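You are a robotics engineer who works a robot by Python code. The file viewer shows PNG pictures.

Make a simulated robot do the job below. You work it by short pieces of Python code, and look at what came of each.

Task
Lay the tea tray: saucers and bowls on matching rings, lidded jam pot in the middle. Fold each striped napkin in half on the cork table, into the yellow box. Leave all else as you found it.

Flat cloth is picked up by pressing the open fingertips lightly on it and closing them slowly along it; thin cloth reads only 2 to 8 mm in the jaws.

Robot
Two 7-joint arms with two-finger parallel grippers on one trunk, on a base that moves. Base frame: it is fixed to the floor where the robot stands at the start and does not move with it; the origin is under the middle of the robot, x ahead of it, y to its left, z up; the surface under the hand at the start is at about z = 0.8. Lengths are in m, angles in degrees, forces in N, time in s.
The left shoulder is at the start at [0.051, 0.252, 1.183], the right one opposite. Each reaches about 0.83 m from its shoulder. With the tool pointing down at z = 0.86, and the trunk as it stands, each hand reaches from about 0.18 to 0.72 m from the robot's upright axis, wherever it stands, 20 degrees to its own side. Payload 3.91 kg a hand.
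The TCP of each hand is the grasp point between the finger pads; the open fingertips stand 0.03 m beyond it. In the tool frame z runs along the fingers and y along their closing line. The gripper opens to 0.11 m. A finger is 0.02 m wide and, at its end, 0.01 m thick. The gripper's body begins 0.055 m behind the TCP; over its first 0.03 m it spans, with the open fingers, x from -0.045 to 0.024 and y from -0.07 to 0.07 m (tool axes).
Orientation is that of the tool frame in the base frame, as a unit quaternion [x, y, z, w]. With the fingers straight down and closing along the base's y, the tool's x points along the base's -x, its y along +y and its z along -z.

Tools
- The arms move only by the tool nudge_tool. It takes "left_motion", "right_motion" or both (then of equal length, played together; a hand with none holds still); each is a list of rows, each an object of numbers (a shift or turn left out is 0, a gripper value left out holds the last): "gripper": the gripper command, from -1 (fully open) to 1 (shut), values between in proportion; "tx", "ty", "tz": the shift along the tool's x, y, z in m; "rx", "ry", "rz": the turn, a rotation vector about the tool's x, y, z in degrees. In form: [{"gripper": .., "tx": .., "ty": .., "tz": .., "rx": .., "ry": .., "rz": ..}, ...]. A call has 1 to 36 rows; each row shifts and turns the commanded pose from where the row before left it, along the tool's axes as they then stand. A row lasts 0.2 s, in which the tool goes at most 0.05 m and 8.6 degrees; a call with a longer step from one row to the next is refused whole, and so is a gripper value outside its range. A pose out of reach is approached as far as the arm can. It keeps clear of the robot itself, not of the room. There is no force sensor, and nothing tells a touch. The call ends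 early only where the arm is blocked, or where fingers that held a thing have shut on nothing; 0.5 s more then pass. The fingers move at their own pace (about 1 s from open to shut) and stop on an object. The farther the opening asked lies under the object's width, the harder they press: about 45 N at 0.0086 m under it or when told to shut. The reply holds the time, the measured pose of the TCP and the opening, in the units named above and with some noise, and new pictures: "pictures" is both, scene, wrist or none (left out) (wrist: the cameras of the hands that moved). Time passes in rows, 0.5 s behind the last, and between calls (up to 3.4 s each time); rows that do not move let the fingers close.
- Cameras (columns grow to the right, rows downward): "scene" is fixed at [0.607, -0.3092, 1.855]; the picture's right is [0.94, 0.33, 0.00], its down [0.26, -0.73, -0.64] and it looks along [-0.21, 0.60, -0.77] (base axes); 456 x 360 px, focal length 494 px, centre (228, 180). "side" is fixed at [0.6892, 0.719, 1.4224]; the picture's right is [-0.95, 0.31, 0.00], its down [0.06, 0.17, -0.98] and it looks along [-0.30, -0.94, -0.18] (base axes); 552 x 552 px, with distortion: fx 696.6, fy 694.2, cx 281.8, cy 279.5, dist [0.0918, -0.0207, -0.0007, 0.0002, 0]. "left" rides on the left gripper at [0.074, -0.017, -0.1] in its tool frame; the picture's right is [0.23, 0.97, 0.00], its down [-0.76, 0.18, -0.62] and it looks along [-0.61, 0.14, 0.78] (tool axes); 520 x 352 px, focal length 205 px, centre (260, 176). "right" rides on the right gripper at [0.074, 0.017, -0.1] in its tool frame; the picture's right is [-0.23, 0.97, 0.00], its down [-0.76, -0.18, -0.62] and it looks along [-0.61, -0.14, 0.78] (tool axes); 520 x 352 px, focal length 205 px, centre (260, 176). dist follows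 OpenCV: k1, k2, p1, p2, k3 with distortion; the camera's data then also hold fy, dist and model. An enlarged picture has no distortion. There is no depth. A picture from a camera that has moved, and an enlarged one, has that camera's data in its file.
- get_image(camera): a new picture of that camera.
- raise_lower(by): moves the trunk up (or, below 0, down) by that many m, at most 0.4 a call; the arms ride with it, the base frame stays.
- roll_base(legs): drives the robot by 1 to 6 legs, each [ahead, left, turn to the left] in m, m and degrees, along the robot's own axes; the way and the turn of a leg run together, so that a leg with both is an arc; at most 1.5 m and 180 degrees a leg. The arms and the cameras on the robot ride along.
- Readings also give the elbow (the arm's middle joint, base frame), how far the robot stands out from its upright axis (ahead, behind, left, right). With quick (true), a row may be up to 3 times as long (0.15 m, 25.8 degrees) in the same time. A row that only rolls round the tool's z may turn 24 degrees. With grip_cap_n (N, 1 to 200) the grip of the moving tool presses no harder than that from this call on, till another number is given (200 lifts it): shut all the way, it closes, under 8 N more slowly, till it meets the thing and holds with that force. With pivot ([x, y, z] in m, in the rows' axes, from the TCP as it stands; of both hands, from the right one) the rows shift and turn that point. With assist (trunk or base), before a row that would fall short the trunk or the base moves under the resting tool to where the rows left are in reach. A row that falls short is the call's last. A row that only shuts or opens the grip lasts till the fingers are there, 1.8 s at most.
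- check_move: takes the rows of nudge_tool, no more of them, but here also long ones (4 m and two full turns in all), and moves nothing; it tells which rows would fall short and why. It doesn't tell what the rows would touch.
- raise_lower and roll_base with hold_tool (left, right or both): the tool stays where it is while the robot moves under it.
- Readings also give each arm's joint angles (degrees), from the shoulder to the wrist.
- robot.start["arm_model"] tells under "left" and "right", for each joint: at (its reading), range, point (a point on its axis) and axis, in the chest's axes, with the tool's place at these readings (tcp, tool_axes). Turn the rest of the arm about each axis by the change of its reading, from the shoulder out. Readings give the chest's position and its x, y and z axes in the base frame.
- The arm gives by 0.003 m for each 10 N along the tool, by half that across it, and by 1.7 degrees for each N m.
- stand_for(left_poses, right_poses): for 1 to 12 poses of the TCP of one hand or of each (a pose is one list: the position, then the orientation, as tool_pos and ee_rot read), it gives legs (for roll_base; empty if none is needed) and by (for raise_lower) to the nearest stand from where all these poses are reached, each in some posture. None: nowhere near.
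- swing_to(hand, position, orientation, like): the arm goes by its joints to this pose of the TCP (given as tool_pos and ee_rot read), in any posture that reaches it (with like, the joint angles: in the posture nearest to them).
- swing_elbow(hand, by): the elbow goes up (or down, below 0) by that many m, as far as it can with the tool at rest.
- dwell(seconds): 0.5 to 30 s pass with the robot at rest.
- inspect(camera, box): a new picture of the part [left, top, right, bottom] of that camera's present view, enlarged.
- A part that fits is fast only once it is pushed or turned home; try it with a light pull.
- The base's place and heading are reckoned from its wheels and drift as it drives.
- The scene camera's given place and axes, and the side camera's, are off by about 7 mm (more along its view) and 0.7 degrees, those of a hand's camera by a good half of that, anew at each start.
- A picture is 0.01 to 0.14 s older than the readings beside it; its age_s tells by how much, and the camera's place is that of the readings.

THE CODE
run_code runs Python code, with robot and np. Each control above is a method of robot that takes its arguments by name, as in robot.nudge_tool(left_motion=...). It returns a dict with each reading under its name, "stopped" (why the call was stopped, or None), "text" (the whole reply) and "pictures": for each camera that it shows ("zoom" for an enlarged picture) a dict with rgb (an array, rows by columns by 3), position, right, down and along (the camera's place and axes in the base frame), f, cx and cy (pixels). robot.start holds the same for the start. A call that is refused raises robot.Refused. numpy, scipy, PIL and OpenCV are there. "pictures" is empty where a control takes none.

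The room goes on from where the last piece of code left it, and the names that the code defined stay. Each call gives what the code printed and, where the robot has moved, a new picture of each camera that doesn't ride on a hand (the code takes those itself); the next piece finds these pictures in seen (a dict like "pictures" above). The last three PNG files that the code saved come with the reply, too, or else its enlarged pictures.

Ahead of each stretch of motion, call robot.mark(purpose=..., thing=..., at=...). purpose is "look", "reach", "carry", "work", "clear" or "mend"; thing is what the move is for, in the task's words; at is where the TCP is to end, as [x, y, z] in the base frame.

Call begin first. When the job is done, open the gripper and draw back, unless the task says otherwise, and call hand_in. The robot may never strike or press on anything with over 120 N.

Request:
begin()

```text
The code runs in /workdir/runs/start0.
time: 0.0
left_tool_pos: [0.3142, 0.1885, 1.3567]
left_ee_rot: [-0.004, 1.0, -0.002, 0.003]
left_opening: 0.1099
left_joint angles: [163.0, 40.1, -86.1, 101.2, -40.8, 114.4, -105.4]
left_elbow: [0.2209, 0.4428, 1.398]
right_tool_pos: [0.2945, -0.0566, 1.3205]
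right_ee_rot: [0.0, 1.0, -0.003, 0.003]
right_opening: 0.1099
right_joint angles: [157.7, 21.9, -80.9, 101.4, -41.9, 103.9, -90.8]
right_elbow: [0.27, -0.349, 1.4161]
trunk travel left (down, up): [-0.442, 0.072]
robot x, y, heading: [-0.0015, 0.0027, -0.0]
stands out: [0.36, 0.28, 0.51, 0.41]
chest position: [0.0317, -0.0001, 1.1908]
chest axes: [[0.9285, 0.0, -0.3713], [0.0, 1.0, 0.0], [0.3713, 0.0, 0.9285]]
at 0 s; pictures: scene, side
```

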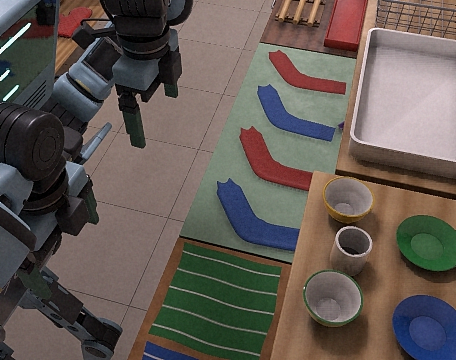

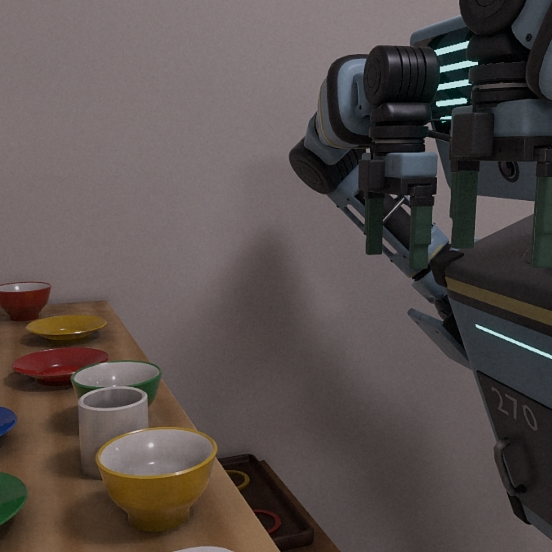

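```python
from PIL import Image
import json
print(robot.start.keys())
for k,v in robot.start.items():
    if k not in('pictures',): print(k, v)
def sv(p,name,s=1):
    im=Image.fromarray(p['rgb'])
    if s!=1: im=im.resize((int(im.width*s),int(im.height*s)),Image.LANCZOS)
    im.save(name+'.png')
for c in ['left','right','scene']:
    r=robot.get_image(camera=c)
    p=r['pictures'][c]
    print({k:v for k,v in p.items() if k!='rgb'})
    sv(p,c,2)
```

```text
dict_keys(['stopped', 'text', 'time', 'left_tool_pos', 'left_ee_rot', 'left_opening', 'left_joint angles', 'left_elbow', 'right_tool_pos', 'right_ee_rot', 'right_opening', 'right_joint angles', 'right_elbow', 'trunk travel left (down, up)', 'robot x, y, heading', 'stands out', 'chest position', 'chest axes', 'pictures', 'arm_model'])
stopped None
text time: 0.0
left_tool_pos: [0.3142, 0.1885, 1.3567]
left_ee_rot: [-0.004, 1.0, -0.002, 0.003]
left_opening: 0.1099
left_joint angles: [163.0, 40.1, -86.1, 101.2, -40.8, 114.4, -105.4]
left_elbow: [0.2209, 0.4428, 1.398]
right_tool_pos: [0.2945, -0.0566, 1.3205]
right_ee_rot: [0.0, 1.0, -0.003, 0.003]
right_opening: 0.1099
right_joint angles: [157.7, 21.9, -80.9, 101.4, -41.9, 103.9, -90.8]
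right_elbow: [0.27, -0.349, 1.4161]
trunk travel left (down, up): [-0.442, 0.072]
robot x, y, heading: [-0.0015, 0.0027, -0.0]
stands out: [0.36, 0.28, 0.51, 0.41]
chest position: [0.0317, -0.0001, 1.1908]
chest axes: [[0.9285, 0.0, -0.3713], [0.0, 1.0, 0.0], [0.3713, 0.0, 0.9285]]
time 0.0
left_tool_pos [0.3142, 0.1885, 1.3567]
left_ee_rot [-0.004, 1.0, -0.002, 0.003]
left_opening 0.1099
left_joint angles [163.0, 40.1, -86.1, 101.2, -40.8, 114.4, -105.4]
left_elbow [0.2209, 0.4428, 1.398]
right_tool_pos [0.2945, -0.0566, 1.3205]
right_ee_rot [0.0, 1.0, -0.003, 0.003]
right_opening 0.1099
right_joint angles [157.7, 21.9, -80.9, 101.4, -41.9, 103.9, -90.8]
right_elbow [0.27, -0.349, 1.4161]
trunk travel left (down, up) [-0.442, 0.072]
robot x, y, heading [-0.0015, 0.0027, -0.0]
stands out [0.36, 0.28, 0.51, 0.41]
chest position [0.0317, -0.0001, 1.1908]
chest axes [[0.9285, 0.0, -0.3713], [0.0, 1.0, 0.0], [0.3713, 0.0, 0.9285]]
arm_model {'left': {'at': [162.98, 40.05, -86.06, 101.24, -40.77, 114.37, -105.43], 'range': [[-66.0, 170.0], [-23.0, 147.0], [-147.0, 147.0], [2.0, 144.0], [-164.0, 164.0], [-115.0, 115.0], [-172.0, 172.0]], 'point': [[0.02, 0.182, 0.0], [0.02, 0.252, 0.0], [0.0424, 0.3162, 0.0731], [0.0982, 0.4432, 0.2626], [0.1131, 0.3718, 0.3349], [0.129, 0.1891, 0.435], [0.1496, 0.1889, 0.3841]], 'axis': [[0.0, -1.0, 0.0], [-0.9562, 0.0, 0.2927], [-0.2241, -0.6435, -0.7319], [0.9669, -0.0525, -0.2498], [-0.0763, 0.8744, -0.4791], [0.8913, 0.2752, 0.3603], [-0.3756, 0.0031, 0.9268]], 'slides': [False, False, False, False, False, False, False], 'tcp': [0.2003, 0.1885, 0.2589], 'tool_axes': [[-0.9268, -0.0094, -0.3755], [-0.0075, 1.0, -0.0064], [0.3756, -0.0031, -0.9268]]}, 'right': {'at': [157.74, 21.89, -80.91, 101.4, -41.92, 103.9, -90.82], 'range': [[-66.0, 170.0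], [-23.0, 147.0], [-147.0, 147.0], [2.0, 144.0], [-164.0, 164.0], [-115.0, 115.0], [-172.0, 172.0]], 'point': [[0.02, -0.182, 0.0], [0.02, -0.252, 0.0], [0.0551, -0.2892, 0.0857], [0.1368, -0.3486, 0.2978], [0.1396, -0.2586, 0.3474], [0.1237, -0.0555, 0.3939], [0.1444, -0.0558, 0.343]], 'axis': [[0.0, -1.0, 0.0], [0.9255, 0.0, -0.3788], [0.3515, -0.3728, 0.8588], [-0.9362, -0.1467, 0.3195], [-0.0762, 0.9719, 0.2229], [-0.9259, 0.014, -0.3776], [0.3776, -0.0052, -0.926]], 'slides': [False, False, False, False, False, False, False], 'tcp': [0.1954, -0.0565, 0.218], 'tool_axes': [[-0.926, -0.0002, -0.3776], [0.0018, 1.0, -0.0049], [0.3776, -0.0052, -0.926]]}}
{'position': array([0.2402, 0.1708, 1.4563]), 'right': array([-0.236 ,  0.9718, -0.0034]), 'down': array([0.7567, 0.1859, 0.6267]), 'along': array([ 0.6096,  0.1454, -0.7792]), 'f': 205.1, 'cx': 260.0, 'cy': 176.0, 'age_s': 0.109}
{'position': array([ 0.2202, -0.0386,  1.4197]), 'right': array([ 0.2275,  0.9738, -0.0026]), 'down': array([ 0.7569, -0.1751,  0.6296]), 'along': array([ 0.6127, -0.1452, -0.7769]), 'f': 205.1, 'cx': 260.0, 'cy': 176.0, 'age_s': 0.122}
{'position': array([ 0.607 , -0.3092,  1.855 ]), 'right': array([0.9432, 0.3323, 0.    ]), 'down': array([ 0.256 , -0.7267, -0.6375]), 'along': array([-0.2118,  0.6013, -0.7705]), 'f': 494.5, 'cx': 228.0, 'cy': 180.0, 'age_s': 0.106}
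at 0 s; pictures: left.png, right.png, scene.png
```

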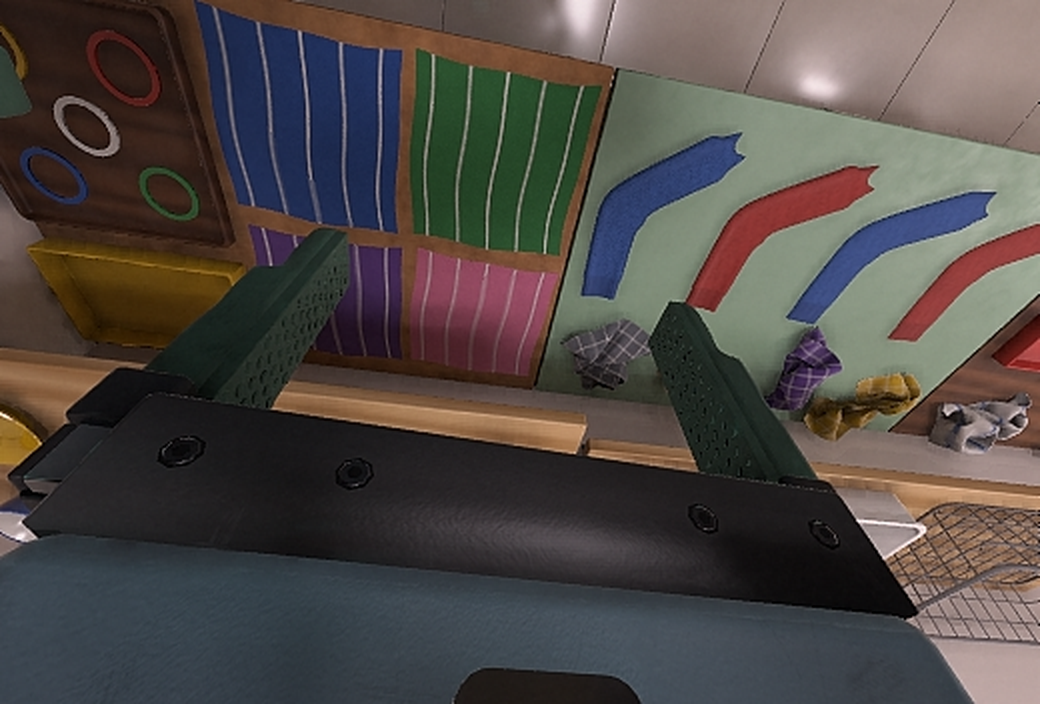

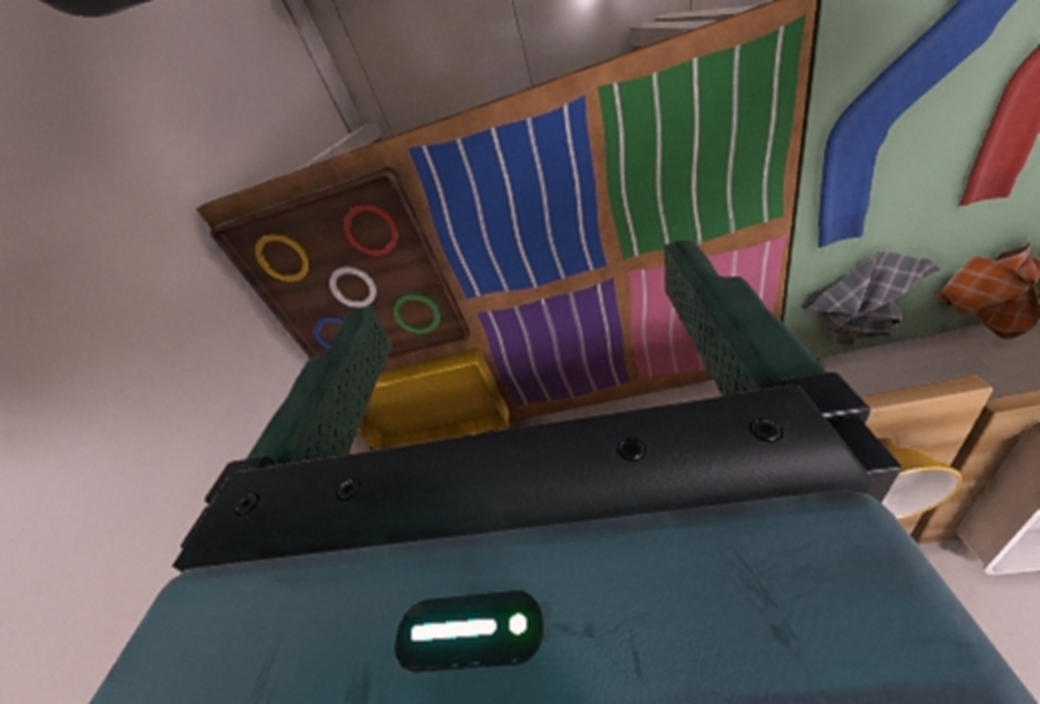

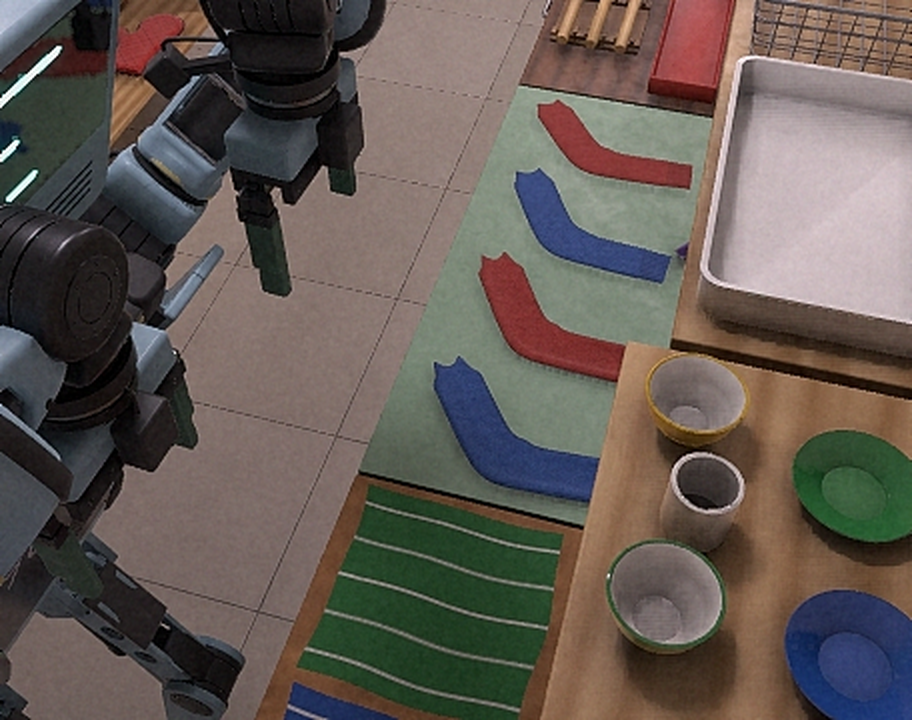

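```python
P0={}
for c in ['left','right','scene','side']:
    P0[c]=robot.get_image(camera=c)['pictures'][c]
print({k:v for k,v in P0['side'].items() if k!='rgb'})
sv(P0['side'],'side',2)
z=robot.inspect(camera='side',box=[0,260,276,536])['pictures']['zoom'];print({k:v for k,v in z.items() if k!='rgb'},z['rgb'].shape)
sv(z,'z1')
z2=robot.inspect(camera='scene',box=[276,160,456,360])['pictures']['zoom'];print({k:v for k,v in z2.items() if k!='rgb'},z2['rgb'].shape)
sv(z2,'z2')
```

```text
{'position': array([0.6892, 0.719 , 1.4224]), 'right': array([-0.9515,  0.3076,  0.    ]), 'down': array([ 0.0564,  0.1745, -0.983 ]), 'along': array([-0.3024, -0.9354, -0.1834]), 'f': 696.6, 'cx': 281.8, 'cy': 279.5, 'fy': 694.2, 'dist': array([ 0.0918, -0.0207, -0.0007,  0.0002,  0.    ]), 'model': 'radial', 'age_s': 0.087}
{'position': array([0.6892, 0.719 , 1.4224]), 'right': array([-0.9515,  0.3076,  0.    ]), 'down': array([ 0.0564,  0.1745, -0.983 ]), 'along': array([-0.3024, -0.9354, -0.1834]), 'f': 1403.0, 'cx': 561.5, 'cy': 39.3, 'age_s': 0.087} (552, 552, 3)
{'position': array([ 0.607 , -0.3092,  1.855 ]), 'right': array([0.9432, 0.3323, 0.    ]), 'down': array([ 0.256 , -0.7267, -0.6375]), 'along': array([-0.2118,  0.6013, -0.7705]), 'f': 890.2, 'cx': 45.6, 'cy': 36.0, 'age_s': 0.106} (360, 456, 3)
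at 0 s; pictures: side.png, z1.png, z2.png
```

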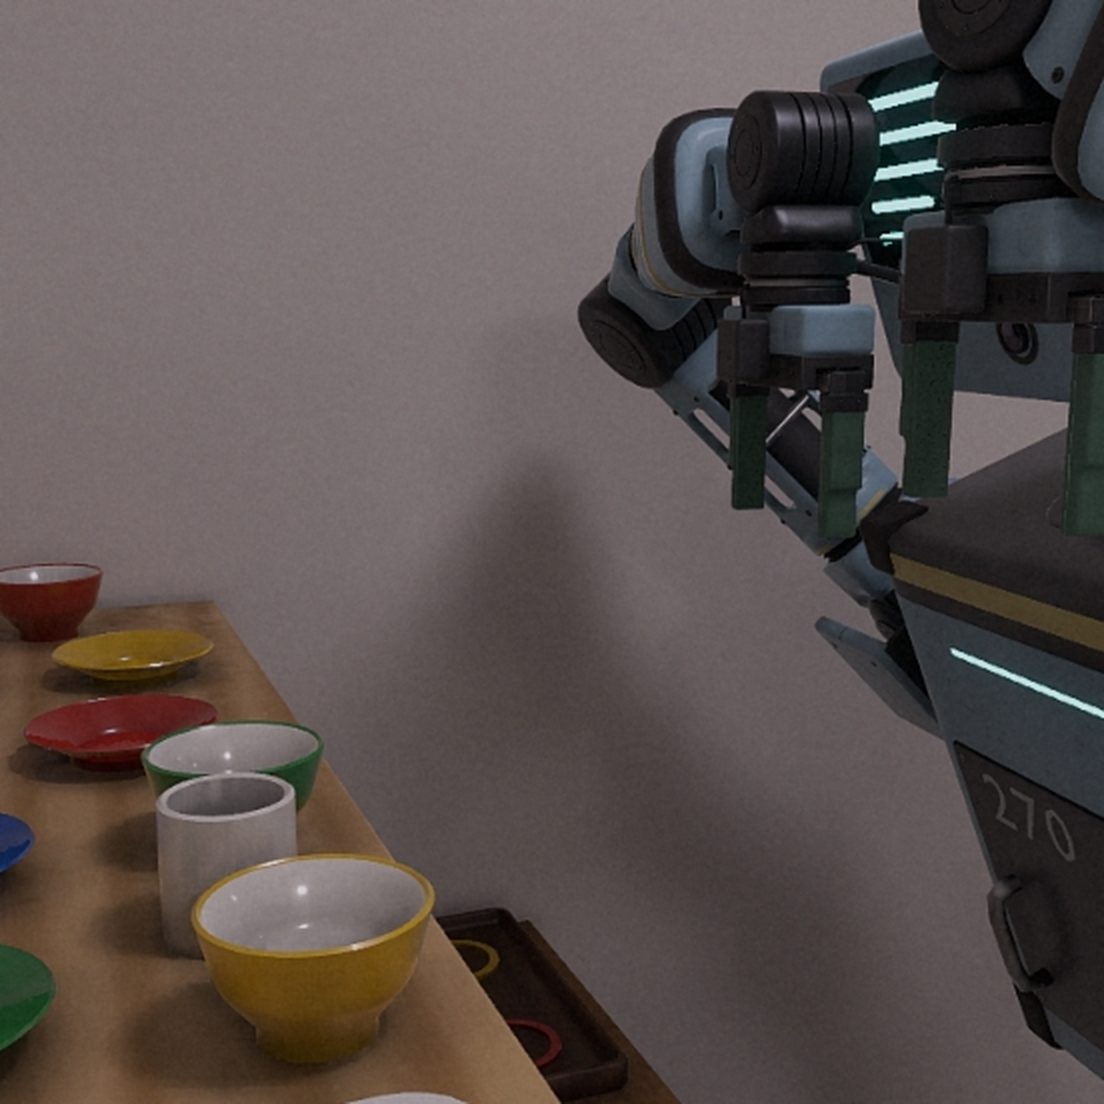

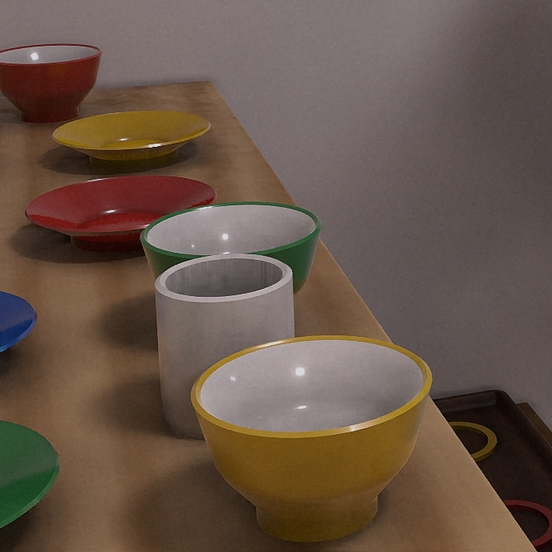

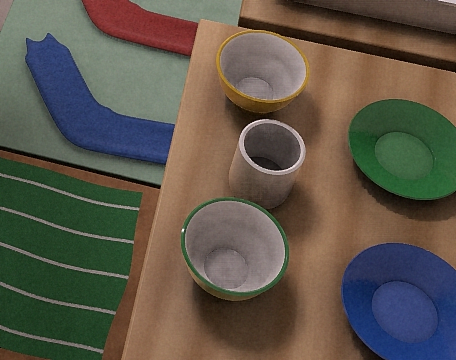

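```python
import cv2
from scipy.spatial.transform import Rotation as Rot
from scipy.optimize import least_squares
def ray(p,u,v):
    f=p['f']; fy=p.get('fy',f)
    x=(u-p['cx'])/f; y=(v-p['cy'])/fy
    if p.get('dist') is not None:
        K=np.array([[f,0,p['cx']],[0,fy,p['cy']],[0,0,1.]])
        x,y=cv2.undistortPoints(np.array([[[u,v]]],float),K,np.array(p['dist'],float))[0,0]
    d=x*np.array(p['right'])+y*np.array(p['down'])+np.array(p['along'])
    return np.array(p['position'],float),d/np.linalg.norm(d)
def onz(p,u,v,z):
    o,d=ray(p,u,v); return o+d*(z-o[2])/d[2]
def proj(p,X):
    X=np.atleast_2d(X)-np.array(p['position'])
    c=np.stack([X@np.array(p['right']),X@np.array(p['down']),X@np.array(p['along'])],1)
    x=c[:,0]/c[:,2]; y=c[:,1]/c[:,2]
    if p.get('dist') is not None:
        k1,k2,p1,p2,k3=p['dist']; r2=x*x+y*y; s=1+k1*r2+k2*r2**2+k3*r2**3
        x,y=x*s+2*p1*x*y+p2*(r2+2*x*x), y*s+p1*(r2+2*y*y)+2*p2*x*y
    return np.stack([p['cx']+p['f']*x,p['cy']+p.get('fy',p['f'])*y],1)
def tri(*obs):
    A=np.zeros((3,3));b=np.zeros(3);R=[]
    for p,u,v in obs:
        o,d=ray(p,u,v);M=np.eye(3)-np.outer(d,d);A+=M;b+=M@o;R.append((o,M))
    X=np.linalg.solve(A,b)
    return np.round(X,4),[round(float(np.linalg.norm(M@(X-o))),4) for o,M in R]
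np.set_printoptions(precision=4,suppress=True,linewidth=150)
S,D,L,Rr=P0['scene'],P0['side'],P0['left'],P0['right']
print('ybowl rim',tri((S,697/2,394/2),(D,313/2,905/2)))
print('pot rim',tri((S,707/2,482/2),(D,226/2,795/2)))
print('gbowl rim',tri((S,666/2,592/2),(D,233/2,749/2)))
print('green napkin corner near-left',tri((S,369/2,486/2),(L,601/2,86/2),(Rr,805/2,15/2)))
print('green napkin corner near-right',tri((S,299/2,666/2),(L,417/2,49/2),(Rr,598/2,86/2)))
print('green napkin corner far-left',tri((S,561/2,535/2),(L,559/2,255/2),(Rr,783/2,217/2)))
print('table corner',tri((S,360/2,475/2),(L,613/2,68/2)))
for n,a,b in [('red',(123,68),(371,230)),('white',(86,126),(353,287)),('green',(169,194),(417,314))]:
    print(n,tri((L,a[0]/2,a[1]/2),(Rr,b[0]/2,b[1]/2)))
print('yellow ring',tri((D,462/2,960/2),(Rr,281/2,258/2)))
print('red ring',tri((D,520/2,1044/2),(Rr,371/2,230/2),(L,123/2,68/2)))
```

```text
ybowl rim (array([0.6286, 0.2317, 1.203 ]), [0.0005, 0.0005])
pot rim (array([0.6514, 0.1394, 1.2158]), [0.0001, 0.0001])
gbowl rim (array([0.6411, 0.0449, 1.2052]), [0.0001, 0.0001])
green napkin corner near-left (array([0.2846, 0.287 , 0.799 ]), [0.0031, 0.0058, 0.0073])
green napkin corner near-right (array([0.3014, 0.0436, 0.8012]), [0.0018, 0.0041, 0.0053])
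green napkin corner far-left (array([0.5315, 0.3005, 0.8021]), [0.0052, 0.0078, 0.0082])
table corner (array([0.2593, 0.3031, 0.7854]), [0.0018, 0.0018])
red (array([ 0.4076, -0.3159,  0.8204]), [0.0023, 0.0023])
white (array([ 0.4936, -0.391 ,  0.8182]), [0.0014, 0.0014])
green (array([ 0.5709, -0.3092,  0.8131]), [0.0019, 0.0019])
yellow ring (array([ 0.412 , -0.4688,  0.8207]), [0.009, 0.009])
red ring (array([ 0.403 , -0.3113,  0.821 ]), [0.0104, 0.0075, 0.003])
at 0 s; pictures: none, as the robot has not moved
```

```python
from PIL import ImageDraw
def topview(p,z,xr,yr,res=0.001,name=None,grid=0.05,marks=()):
    # picture up = +x, picture right = -y
    xs=np.arange(xr[1],xr[0],-res); ys=np.arange(yr[1],yr[0],-res)
    X,Y=np.meshgrid(xs,ys,indexing='ij')
    Pn=np.stack([X.ravel(),Y.ravel(),np.full(X.size,z)],1)
    uv=proj(p,Pn).reshape(X.shape+(2,)).astype(np.float32)
    bad=((Pn-np.array(p['position']))@np.array(p['along'])<=0.01).reshape(X.shape)
    uv[bad]=-100
    im=cv2.remap(p['rgb'],uv[...,0]-0.5,uv[...,1]-0.5,cv2.INTER_CUBIC)
    im=Image.fromarray(im); d=ImageDraw.Draw(im,'RGBA')
    if grid:
        for x in np.arange(np.ceil(xr[0]/grid)*grid,xr[1],grid):
            r=(xr[1]-x)/res; d.line([(0,r),(im.width,r)],fill=(255,255,255,60)); d.text((2,r),'%.2f'%x,fill=(255,255,0,255))
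        for y in np.arange(np.ceil(yr[0]/grid)*grid,yr[1],grid):
            c=(yr[1]-y)/res; d.line([(c,0),(c,im.height)],fill=(255,255,255,60)); d.text((c+2,2),'%.2f'%y,fill=(255,255,0,255))
    for m in marks:
        r=(xr[1]-m[0])/res;c=(yr[1]-m[1])/res
        if len(m)>2:
            q=m[2]/res; d.ellipse([c-q,r-q,c+q,r+q],outline=(0,255,255,255))
        d.line([(c-4,r),(c+4,r)],fill=(0,255,255,255));d.line([(c,r-4),(c,r+4)],fill=(0,255,255,255))
    if name: im.save(name+'.png')
    return im
topview(L,0.8,(0.2,0.95),(-0.7,0.45),name='tl')
topview(Rr,0.8,(0.2,0.95),(-0.7,0.45),name='tr')
print('shelf corner',tri((S,627/2,343/2),(L,585/2,423/2),(Rr,992/2,385/2)))
print('shelf edge side',[onz(D,u/2,v/2,1.14) for u,v in [(215,602),(300,725),(560,1100)]])
print('shelf edge scene',[onz(S,u/2,v/2,1.14) for u,v in [(627,343),(540,718)]])
for z in (1.13,1.14,1.15): print(z,onz(D,318/2,1040/2,z))
topview(S,1.15,(0.5,0.95),(-0.1,0.45),res=0.0007,name='ts')
```

```text
shelf corner (array([0.5596, 0.3161, 1.1517]), [0.0034, 0.005, 0.0042])
shelf edge side [array([ 0.6048, -0.611 ,  1.14  ]), array([ 0.5798, -0.1951,  1.14  ]), array([0.5493, 0.2821, 1.14  ])]
shelf edge scene [array([0.557 , 0.3227, 1.14  ]), array([ 0.5791, -0.0475,  1.14  ])]
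1.13 [0.6232 0.1963 1.13  ]
1.14 [0.6254 0.2142 1.14  ]
1.15 [0.6277 0.2321 1.15  ]
at 0 s; pictures: tl.png, tr.png, ts.png
```

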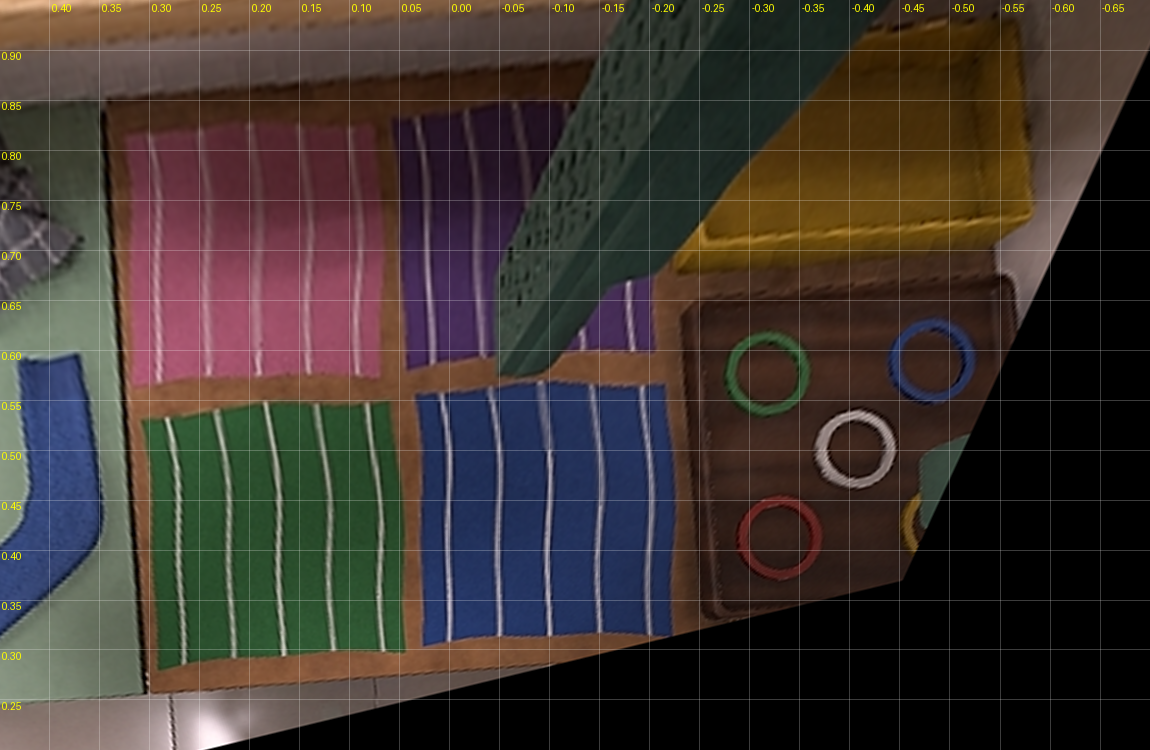

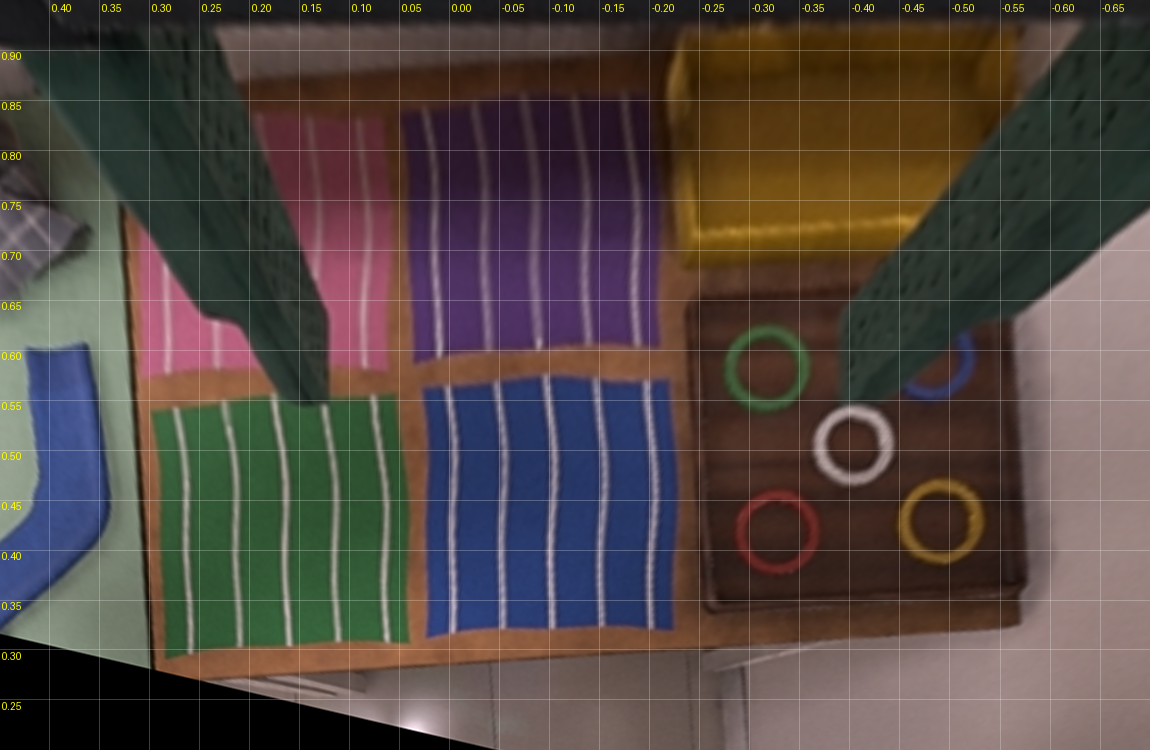

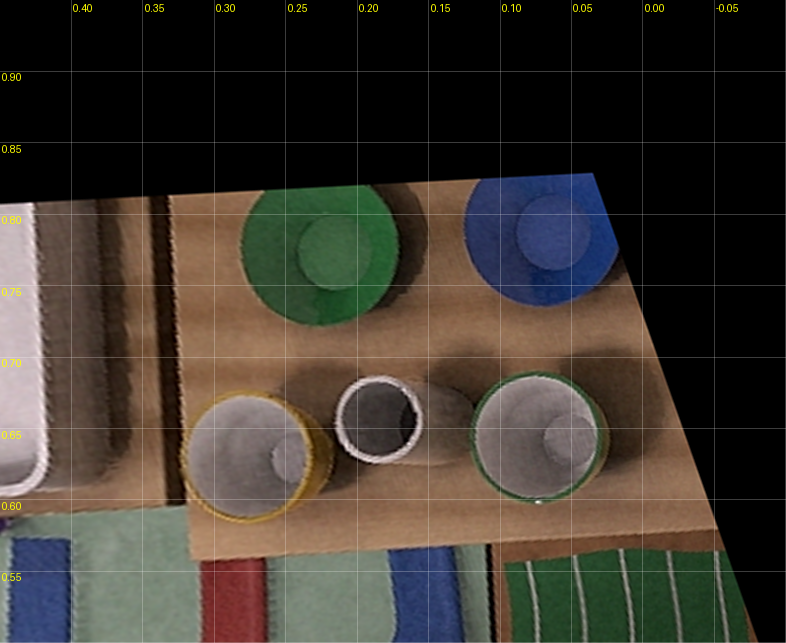

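```python
def zoom(cam,box,name=None,s=1):
    z=robot.inspect(camera=cam,box=box)['pictures']['zoom']
    if name: sv(z,name,s)
    return z
Zr=zoom('side',[5,300,125,420],'z1',2)
Zg=zoom('scene',[380,200,456,280],'z2',2)
Zy=zoom('side',[0,260,120,380],'z3',2)
for z in (Zr,Zg,Zy): print({k:v for k,v in z.items() if k in('f','cx','cy')},z['rgb'].shape)
```

```text
{'f': 3216.5, 'cx': 1265.6, 'cy': -94.1} (552, 552, 3)
{'f': 2225.5, 'cx': -570.0, 'cy': -90.0} (360, 456, 3)
{'f': 3212.2, 'cx': 1287.3, 'cy': 89.7} (552, 552, 3)
at 0 s; pictures: z1.png, z2.png, z3.png
```

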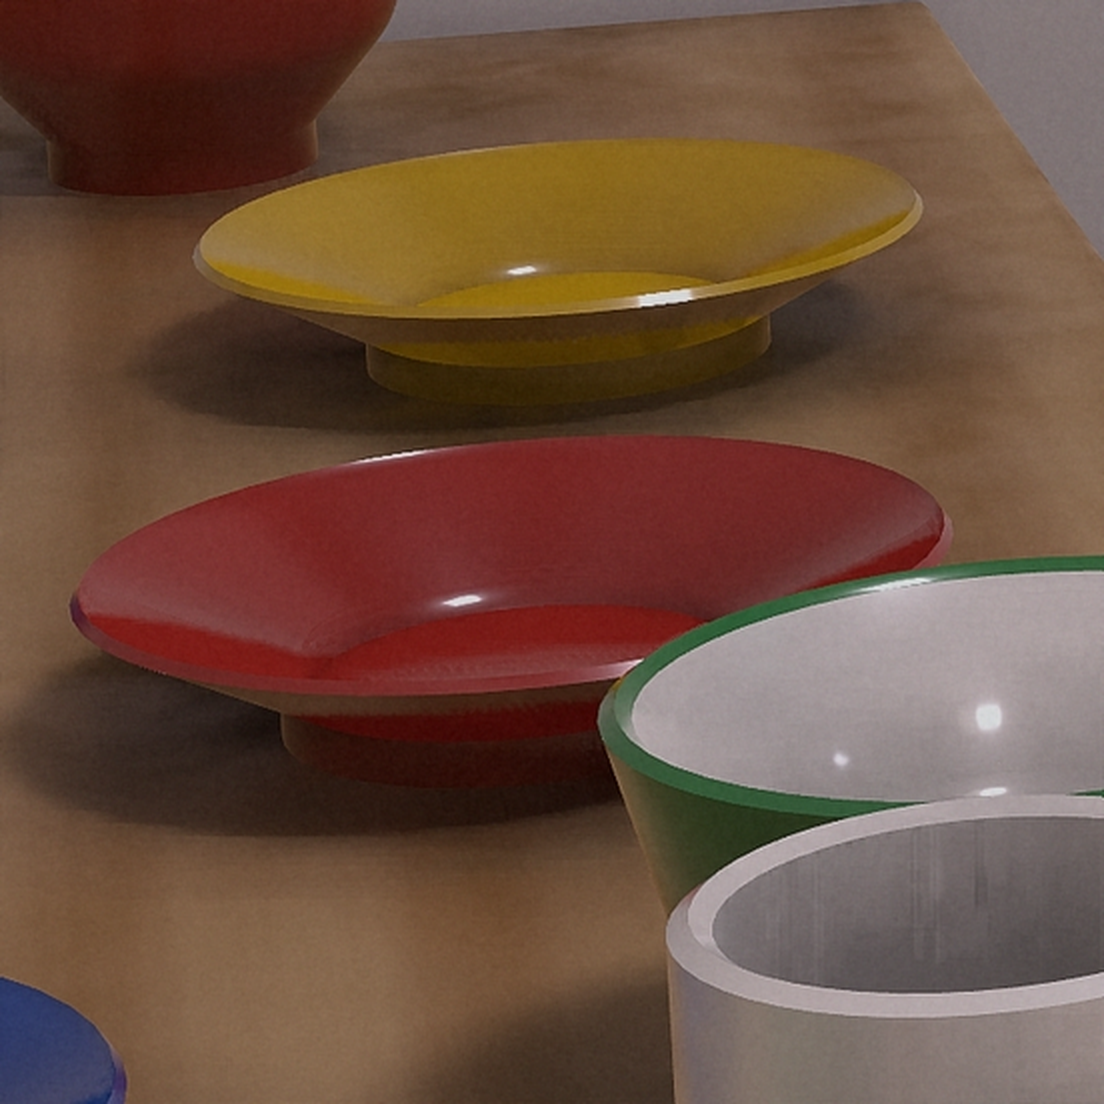

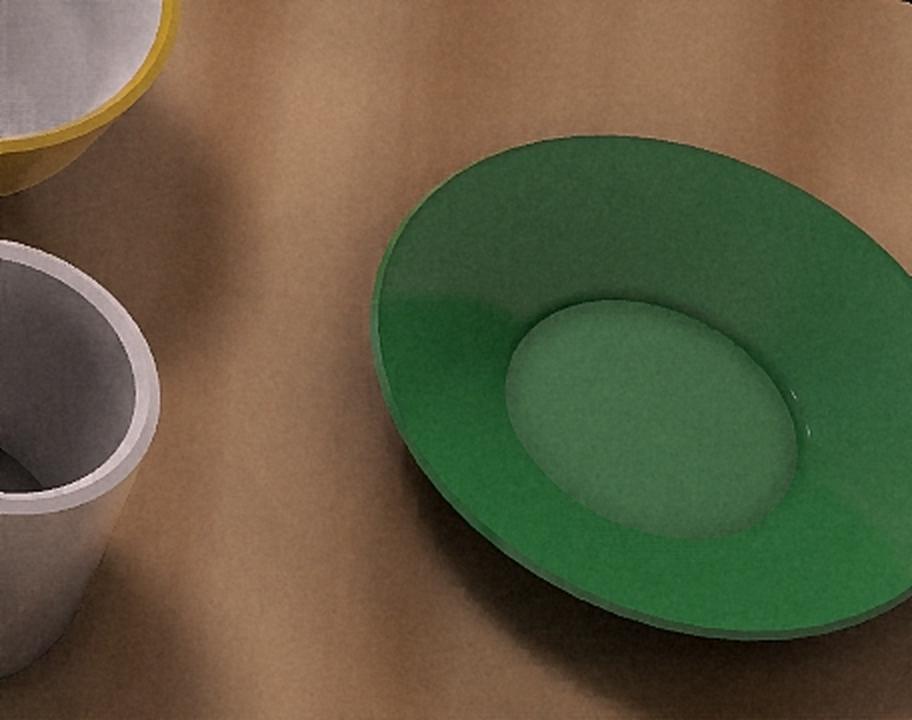

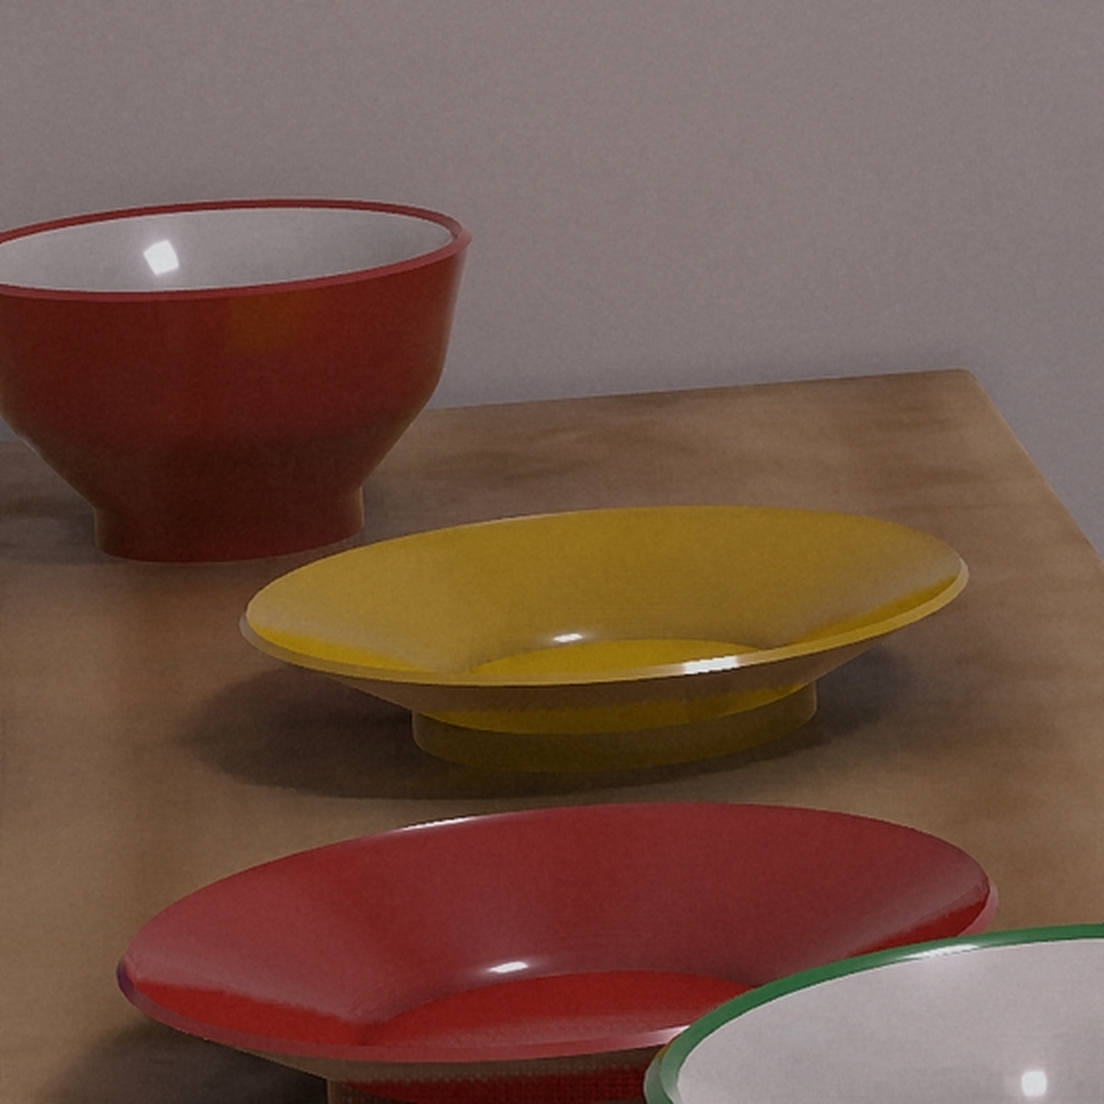

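```python
def fitc(obs,z=None,r=None,x0=None):
    # obs: list of (pic, scale, [(u,v),...])
    rays=[ray(p,u/s,v/s) for p,s,pts in obs for u,v in pts]
    O=np.array([a for a,b in rays]);Dd=np.array([b for a,b in rays])
    def un(q):
        q=list(q); cx,cy=q[0],q[1]; k=2
        zz=z if z is not None else q[k]; k+= z is None
        rr=r if r is not None else q[k]
        return cx,cy,zz,rr
    def res(q):
        cx,cy,zz,rr=un(q)
        th=np.linspace(0,2*np.pi,1440,endpoint=False)
        C=np.stack([cx+rr*np.cos(th),cy+rr*np.sin(th),np.full_like(th,zz)],1)
        V=C[None]-O[:,None]; dist=np.linalg.norm(np.cross(V,Dd[:,None]),axis=2).min(1)
        Pn=O+Dd*((zz-O[:,2])/Dd[:,2])[:,None]
        return dist*np.sign(np.hypot(Pn[:,0]-cx,Pn[:,1]-cy)-rr)
    z0=z if z is not None else (x0 if x0 is not None else 1.18)
    Pn=O+Dd*((z0-O[:,2])/Dd[:,2])[:,None]
    q=list(Pn.mean(0)[:2])+([z0] if z is None else [])+([0.04] if r is None else [])
    s=least_squares(res,q,diff_step=1e-3,x_scale=0.01)
    return np.round(un(s.x),4),round(float(np.sqrt(np.mean(s.fun**2))),5)
ys_rim=[(194,257),(215,286),(300,309),(460,319),(660,305),(800,277),(900,237),(923,204),(900,174),(800,148),(630,138),(450,154),(300,183),(220,222)]
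ys_foot=[(368,375),(400,394),(520,405),(640,396),(740,371),(770,348)]
for zs in (1.145,1.15,1.155):
    f,_=fitc([(Zr,2,ys_foot)],z=zs); print('foot',zs,f,_)
for zz in (1.165,1.17,1.175): print('yrim',fitc([(Zr,2,ys_rim)],z=zz))
rs_rim=[(70,609),(100,648),(200,680),(400,697),(590,683),(953,528),(920,480),(800,447),(620,435),(400,454),(200,508),(100,566)]
for zz in (1.165,1.17,1.175): print('rrim',fitc([(Zr,2,rs_rim)],z=zz))
gs_rim=[(372,318),(385,240),(450,174),(600,135),(750,165),(900,267),(900,603),(760,640),(600,607),(470,528),(400,430)]
for zz in (1.165,1.17,1.175): print('grim',fitc([(Zg,2,gs_rim)],z=zz))
gs_well=[(506,388),(540,318),(615,299),(720,335),(797,440),(770,515),(690,540),(580,505)]
for zz in (1.15,1.155,1.16): print('gwell',fitc([(Zg,2,gs_well)],z=zz))
gs_side=[(0,946),(30,957),(50,975),(55,992),(45,1015),(25,1036),(0,1052)]
print('grim both',fitc([(Zg,2,gs_rim),(D,2,gs_side)]))
```

```text
foot 1.145 [ 0.681  -0.3386  1.145   0.0316] 0.00014
foot 1.15 [ 0.6812 -0.3195  1.15    0.031 ] 0.00014
foot 1.155 [ 0.6813 -0.3004  1.155   0.0304] 0.00013
yrim (array([ 0.6811, -0.3445,  1.165 ,  0.0572]), 0.00046)
yrim (array([ 0.6812, -0.3239,  1.17  ,  0.0561]), 0.00045)
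yrim (array([ 0.6814, -0.3033,  1.175 ,  0.0549]), 0.00045)
rrim (array([ 0.6903, -0.156 ,  1.165 ,  0.057 ]), 0.00052)
rrim (array([ 0.6903, -0.139 ,  1.17  ,  0.0559]), 0.00051)
rrim (array([ 0.6903, -0.122 ,  1.175 ,  0.0548]), 0.0005)
grim (array([0.7729, 0.215 , 1.165 , 0.0541]), 0.00035)
grim (array([0.7717, 0.2112, 1.17  , 0.0538]), 0.00035)
grim (array([0.7705, 0.2074, 1.175 , 0.0534]), 0.00034)
gwell (array([0.7733, 0.2158, 1.15  , 0.0261]), 0.00034)
gwell (array([0.7722, 0.212 , 1.155 , 0.0259]), 0.00034)
gwell (array([0.771 , 0.2083, 1.16  , 0.0257]), 0.00034)
grim both (array([0.771 , 0.2084, 1.1736, 0.0535]), 0.0004)
at 0 s; pictures: none, as the robot has not moved
```

```python
AM=robot.start['arm_model']
def fk(hand,q,chest=None,full=False):
    m=AM[hand]; R=np.eye(3); t=np.zeros(3); pts=[]
    for i in range(7):
        a=np.array(m['axis'][i]);a=a/np.linalg.norm(a);p=np.array(m['point'][i])
        pts.append(R@p+t)
        Ri=Rot.from_rotvec(a*np.radians(q[i]-m['at'][i])).as_matrix()
        t=R@(p-Ri@p)+t; R=R@Ri
    T=R@np.array(m['tcp'])+t; A=R@np.array(m['tool_axes']).T
    cp,cR=chest if chest is not None else CH
    out=(cp+cR@T,cR@A)
    return out+([cp+cR@p for p in pts],) if full else out
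def chest_of(r): return np.array(r['chest position']),np.array(r['chest axes']).T
ST=robot.start; CH=chest_of(ST)
for h in('left','right'):
    p,A,pts=fk(h,ST[h+'_joint angles'],full=True); print(p,Rot.from_matrix(A).as_quat(),pts[3],pts[5])
print('wall base',[onz(Rr,u/2,v/2,0.0) for u,v in [(305,0),(335,65),(362,125)]])
print('wall top of skirting',[onz(Rr,u/2,v/2,0.08) for u,v in [(282,0),(316,65),(350,130)]])
zoom('side',[280,0,552,272],'z1',2)
zoom('scene',[0,0,228,180],'z2',2)
zoom('right',[80,0,400,217],'z3',2)
print(robot.check_move(right_motion=[{'rz':170},{'ry':-35}])['text'])
```

```text
[0.314  0.1888 1.357 ] [-0.0057  1.     -0.0017  0.0024] [0.2202 0.4433 1.3981] [0.3132 0.1895 1.5469]
[ 0.2941 -0.0566  1.3206] [ 0.      1.     -0.0025  0.0029] [ 0.2694 -0.3488  1.4164] [ 0.293  -0.0557  1.5105]
wall base [array([ 0.0518, -0.5838,  0.    ]), array([ 0.1975, -0.5777,  0.    ]), array([ 0.3543, -0.5732,  0.    ])]
wall top of skirting [array([ 0.0483, -0.6088,  0.08  ]), array([ 0.1871, -0.5971,  0.08  ]), array([ 0.3507, -0.5833,  0.08  ])]
every row is in reach
at 0 s; pictures: scene, side, z1.png, z2.png, z3.png
```

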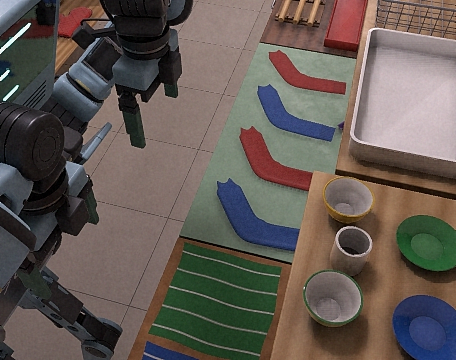

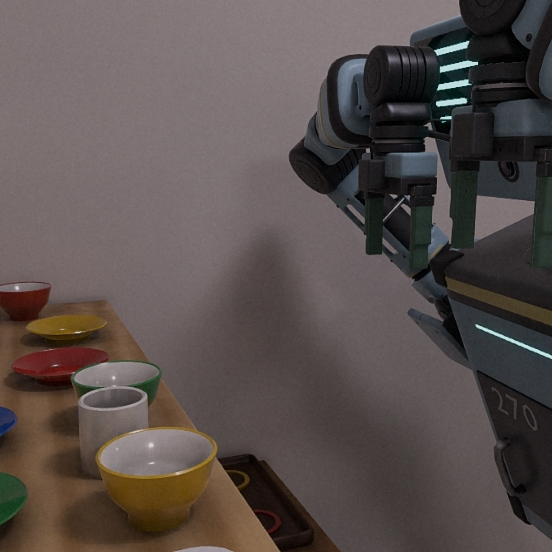

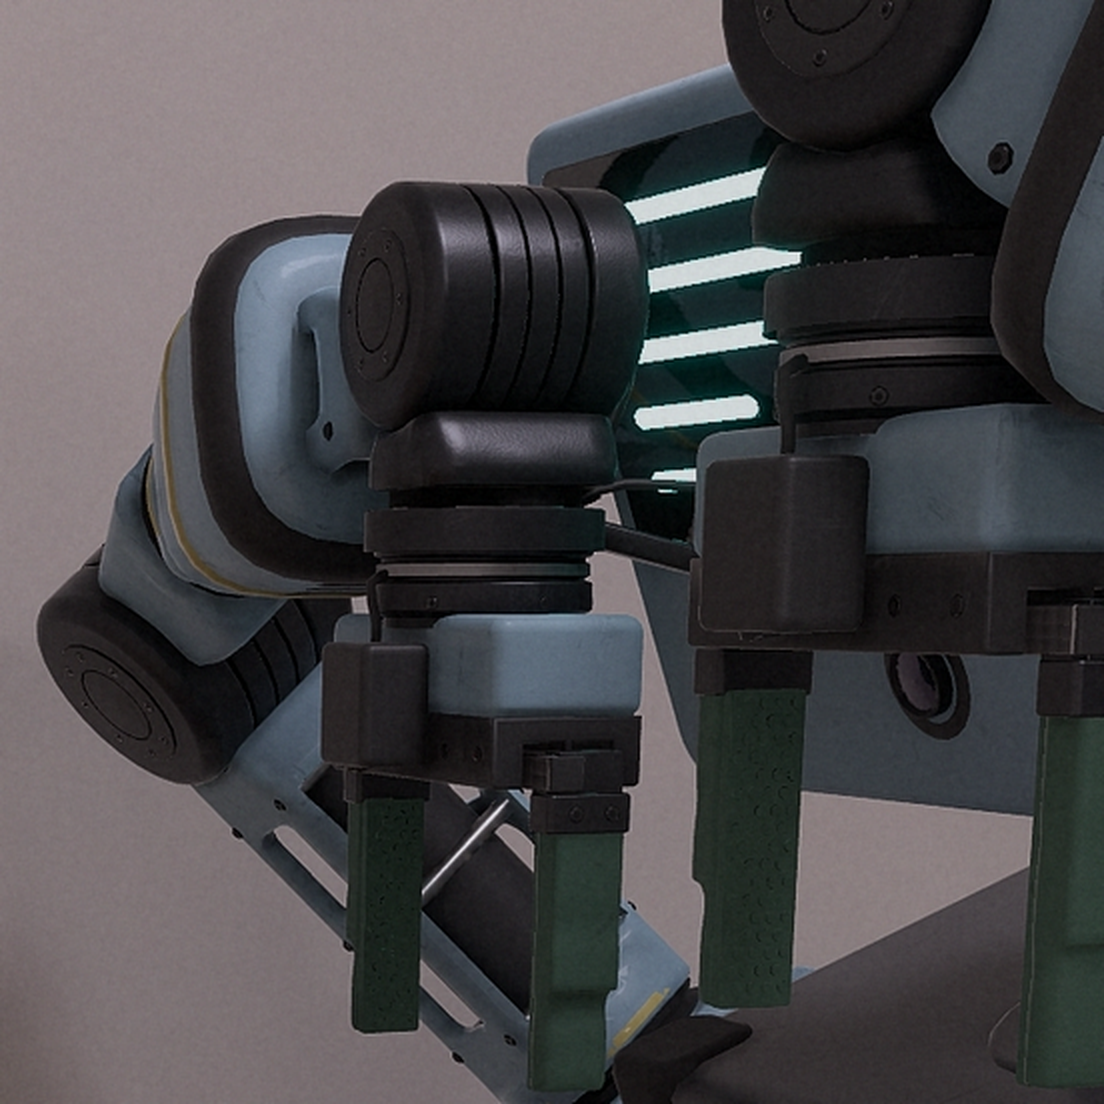

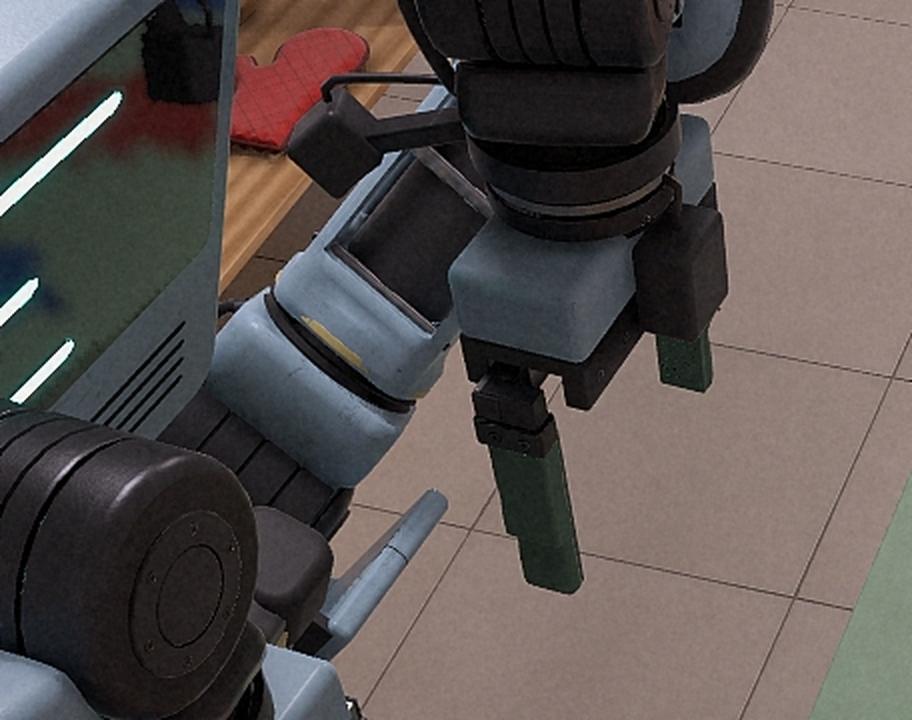

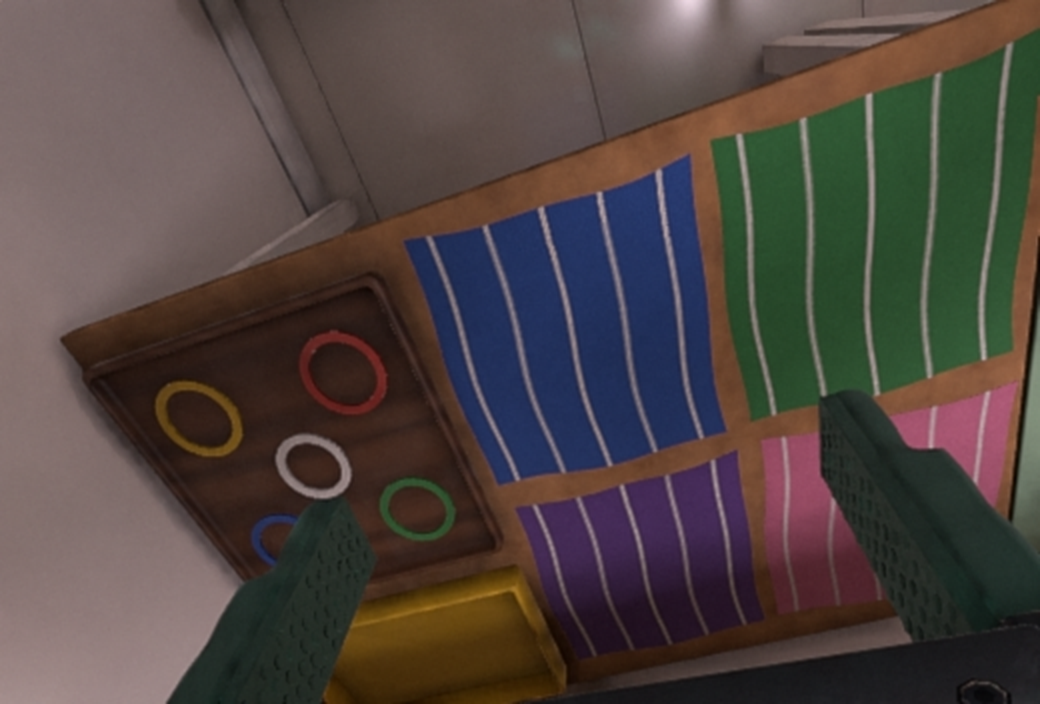

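```python
def ony(p,u,v,y):
    o,d=ray(p,u,v); return o+d*(y-o[1])/d[1]
for u,v in [(445,280),(478,370),(498,450),(513,500),(527,520),(552,540)]:
    print((u,v),ony(D,u,v,-0.12),ony(D,u,v,0.0))
print('wheel',[onz(S,u,v,z) for u,v,z in [(120,340,0.05),(100,340,0.1),(100,340,0.2)]])
print('table legs',onz(Rr,80+355/3.25,210/3.25,0.0),onz(Rr,80+765/3.25,60/3.25,0.0))
def ori(yaw,tilt,roll=0):
    # flipped hand (camera on the far/top side): fingers lean 'tilt' from straight down toward heading 'yaw'
    R0=np.array([[1,0,0],[0,-1,0],[0,0,-1.]])
    return Rot.from_euler('z',yaw,degrees=True).as_matrix()@Rot.from_euler('y',-tilt,degrees=True).as_matrix()@R0@Rot.from_euler('z',roll,degrees=True).as_matrix()
print(ori(0,35))
def pose(p,R): return [float(x) for x in list(p)+list(Rot.from_matrix(R).as_quat())]
tg=[pose([0.771,0.208,1.19],ori(35,40)),pose([0.785,0.055,1.19],ori(25,40)),pose([0.629,0.232,1.25],ori(35,35)),pose([0.80,-0.2,1.22],ori(0,35)),pose([0.75,-0.45,1.22],ori(-10,35)),
    pose([0.585,-0.475,0.83],ori(-10,35)),pose([0.42,-0.48,0.83],ori(-20,30)),pose([0.41,-0.315,0.83],ori(0,30))]
r=robot.stand_for(right_poses=tg); print(r['text'])
zoom('scene',[0,180,228,360],'z2',2)
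zoom('side',[352,240,552,552],'z1',2)
```

```text
(445, 280) [ 0.18   -0.12    1.2435] [0.2528 0.     1.2691]
(478, 370) [ 0.1202 -0.12    1.1073] [0.2016 0.     1.1524]
(498, 450) [ 0.0799 -0.12    0.9795] [0.1671 0.     1.0428]
(513, 500) [ 0.0496 -0.12    0.8953] [0.141  0.     0.9707]
(527, 520) [ 0.0228 -0.12    0.8586] [0.1182 0.     0.9392]
(552, 540) [-0.0246 -0.12    0.8178] [0.0775 0.     0.9043]
wheel [array([-0.012 ,  0.2333,  0.05  ]), array([-0.0634,  0.1942,  0.1   ]), array([-0.0252,  0.1655,  0.2   ])]
table legs [ 0.3766 -0.5289  0.    ] [0.3246 0.2454 0.    ]
[[ 0.8192  0.      0.5736]
 [ 0.     -1.      0.    ]
 [ 0.5736  0.     -0.8192]]
legs: [[0.075, 0.0, 0.0], [0.0, 0.0, 60.0]]
by: 0.0
at 0 s; pictures: scene, side, z2.png, z1.png
```

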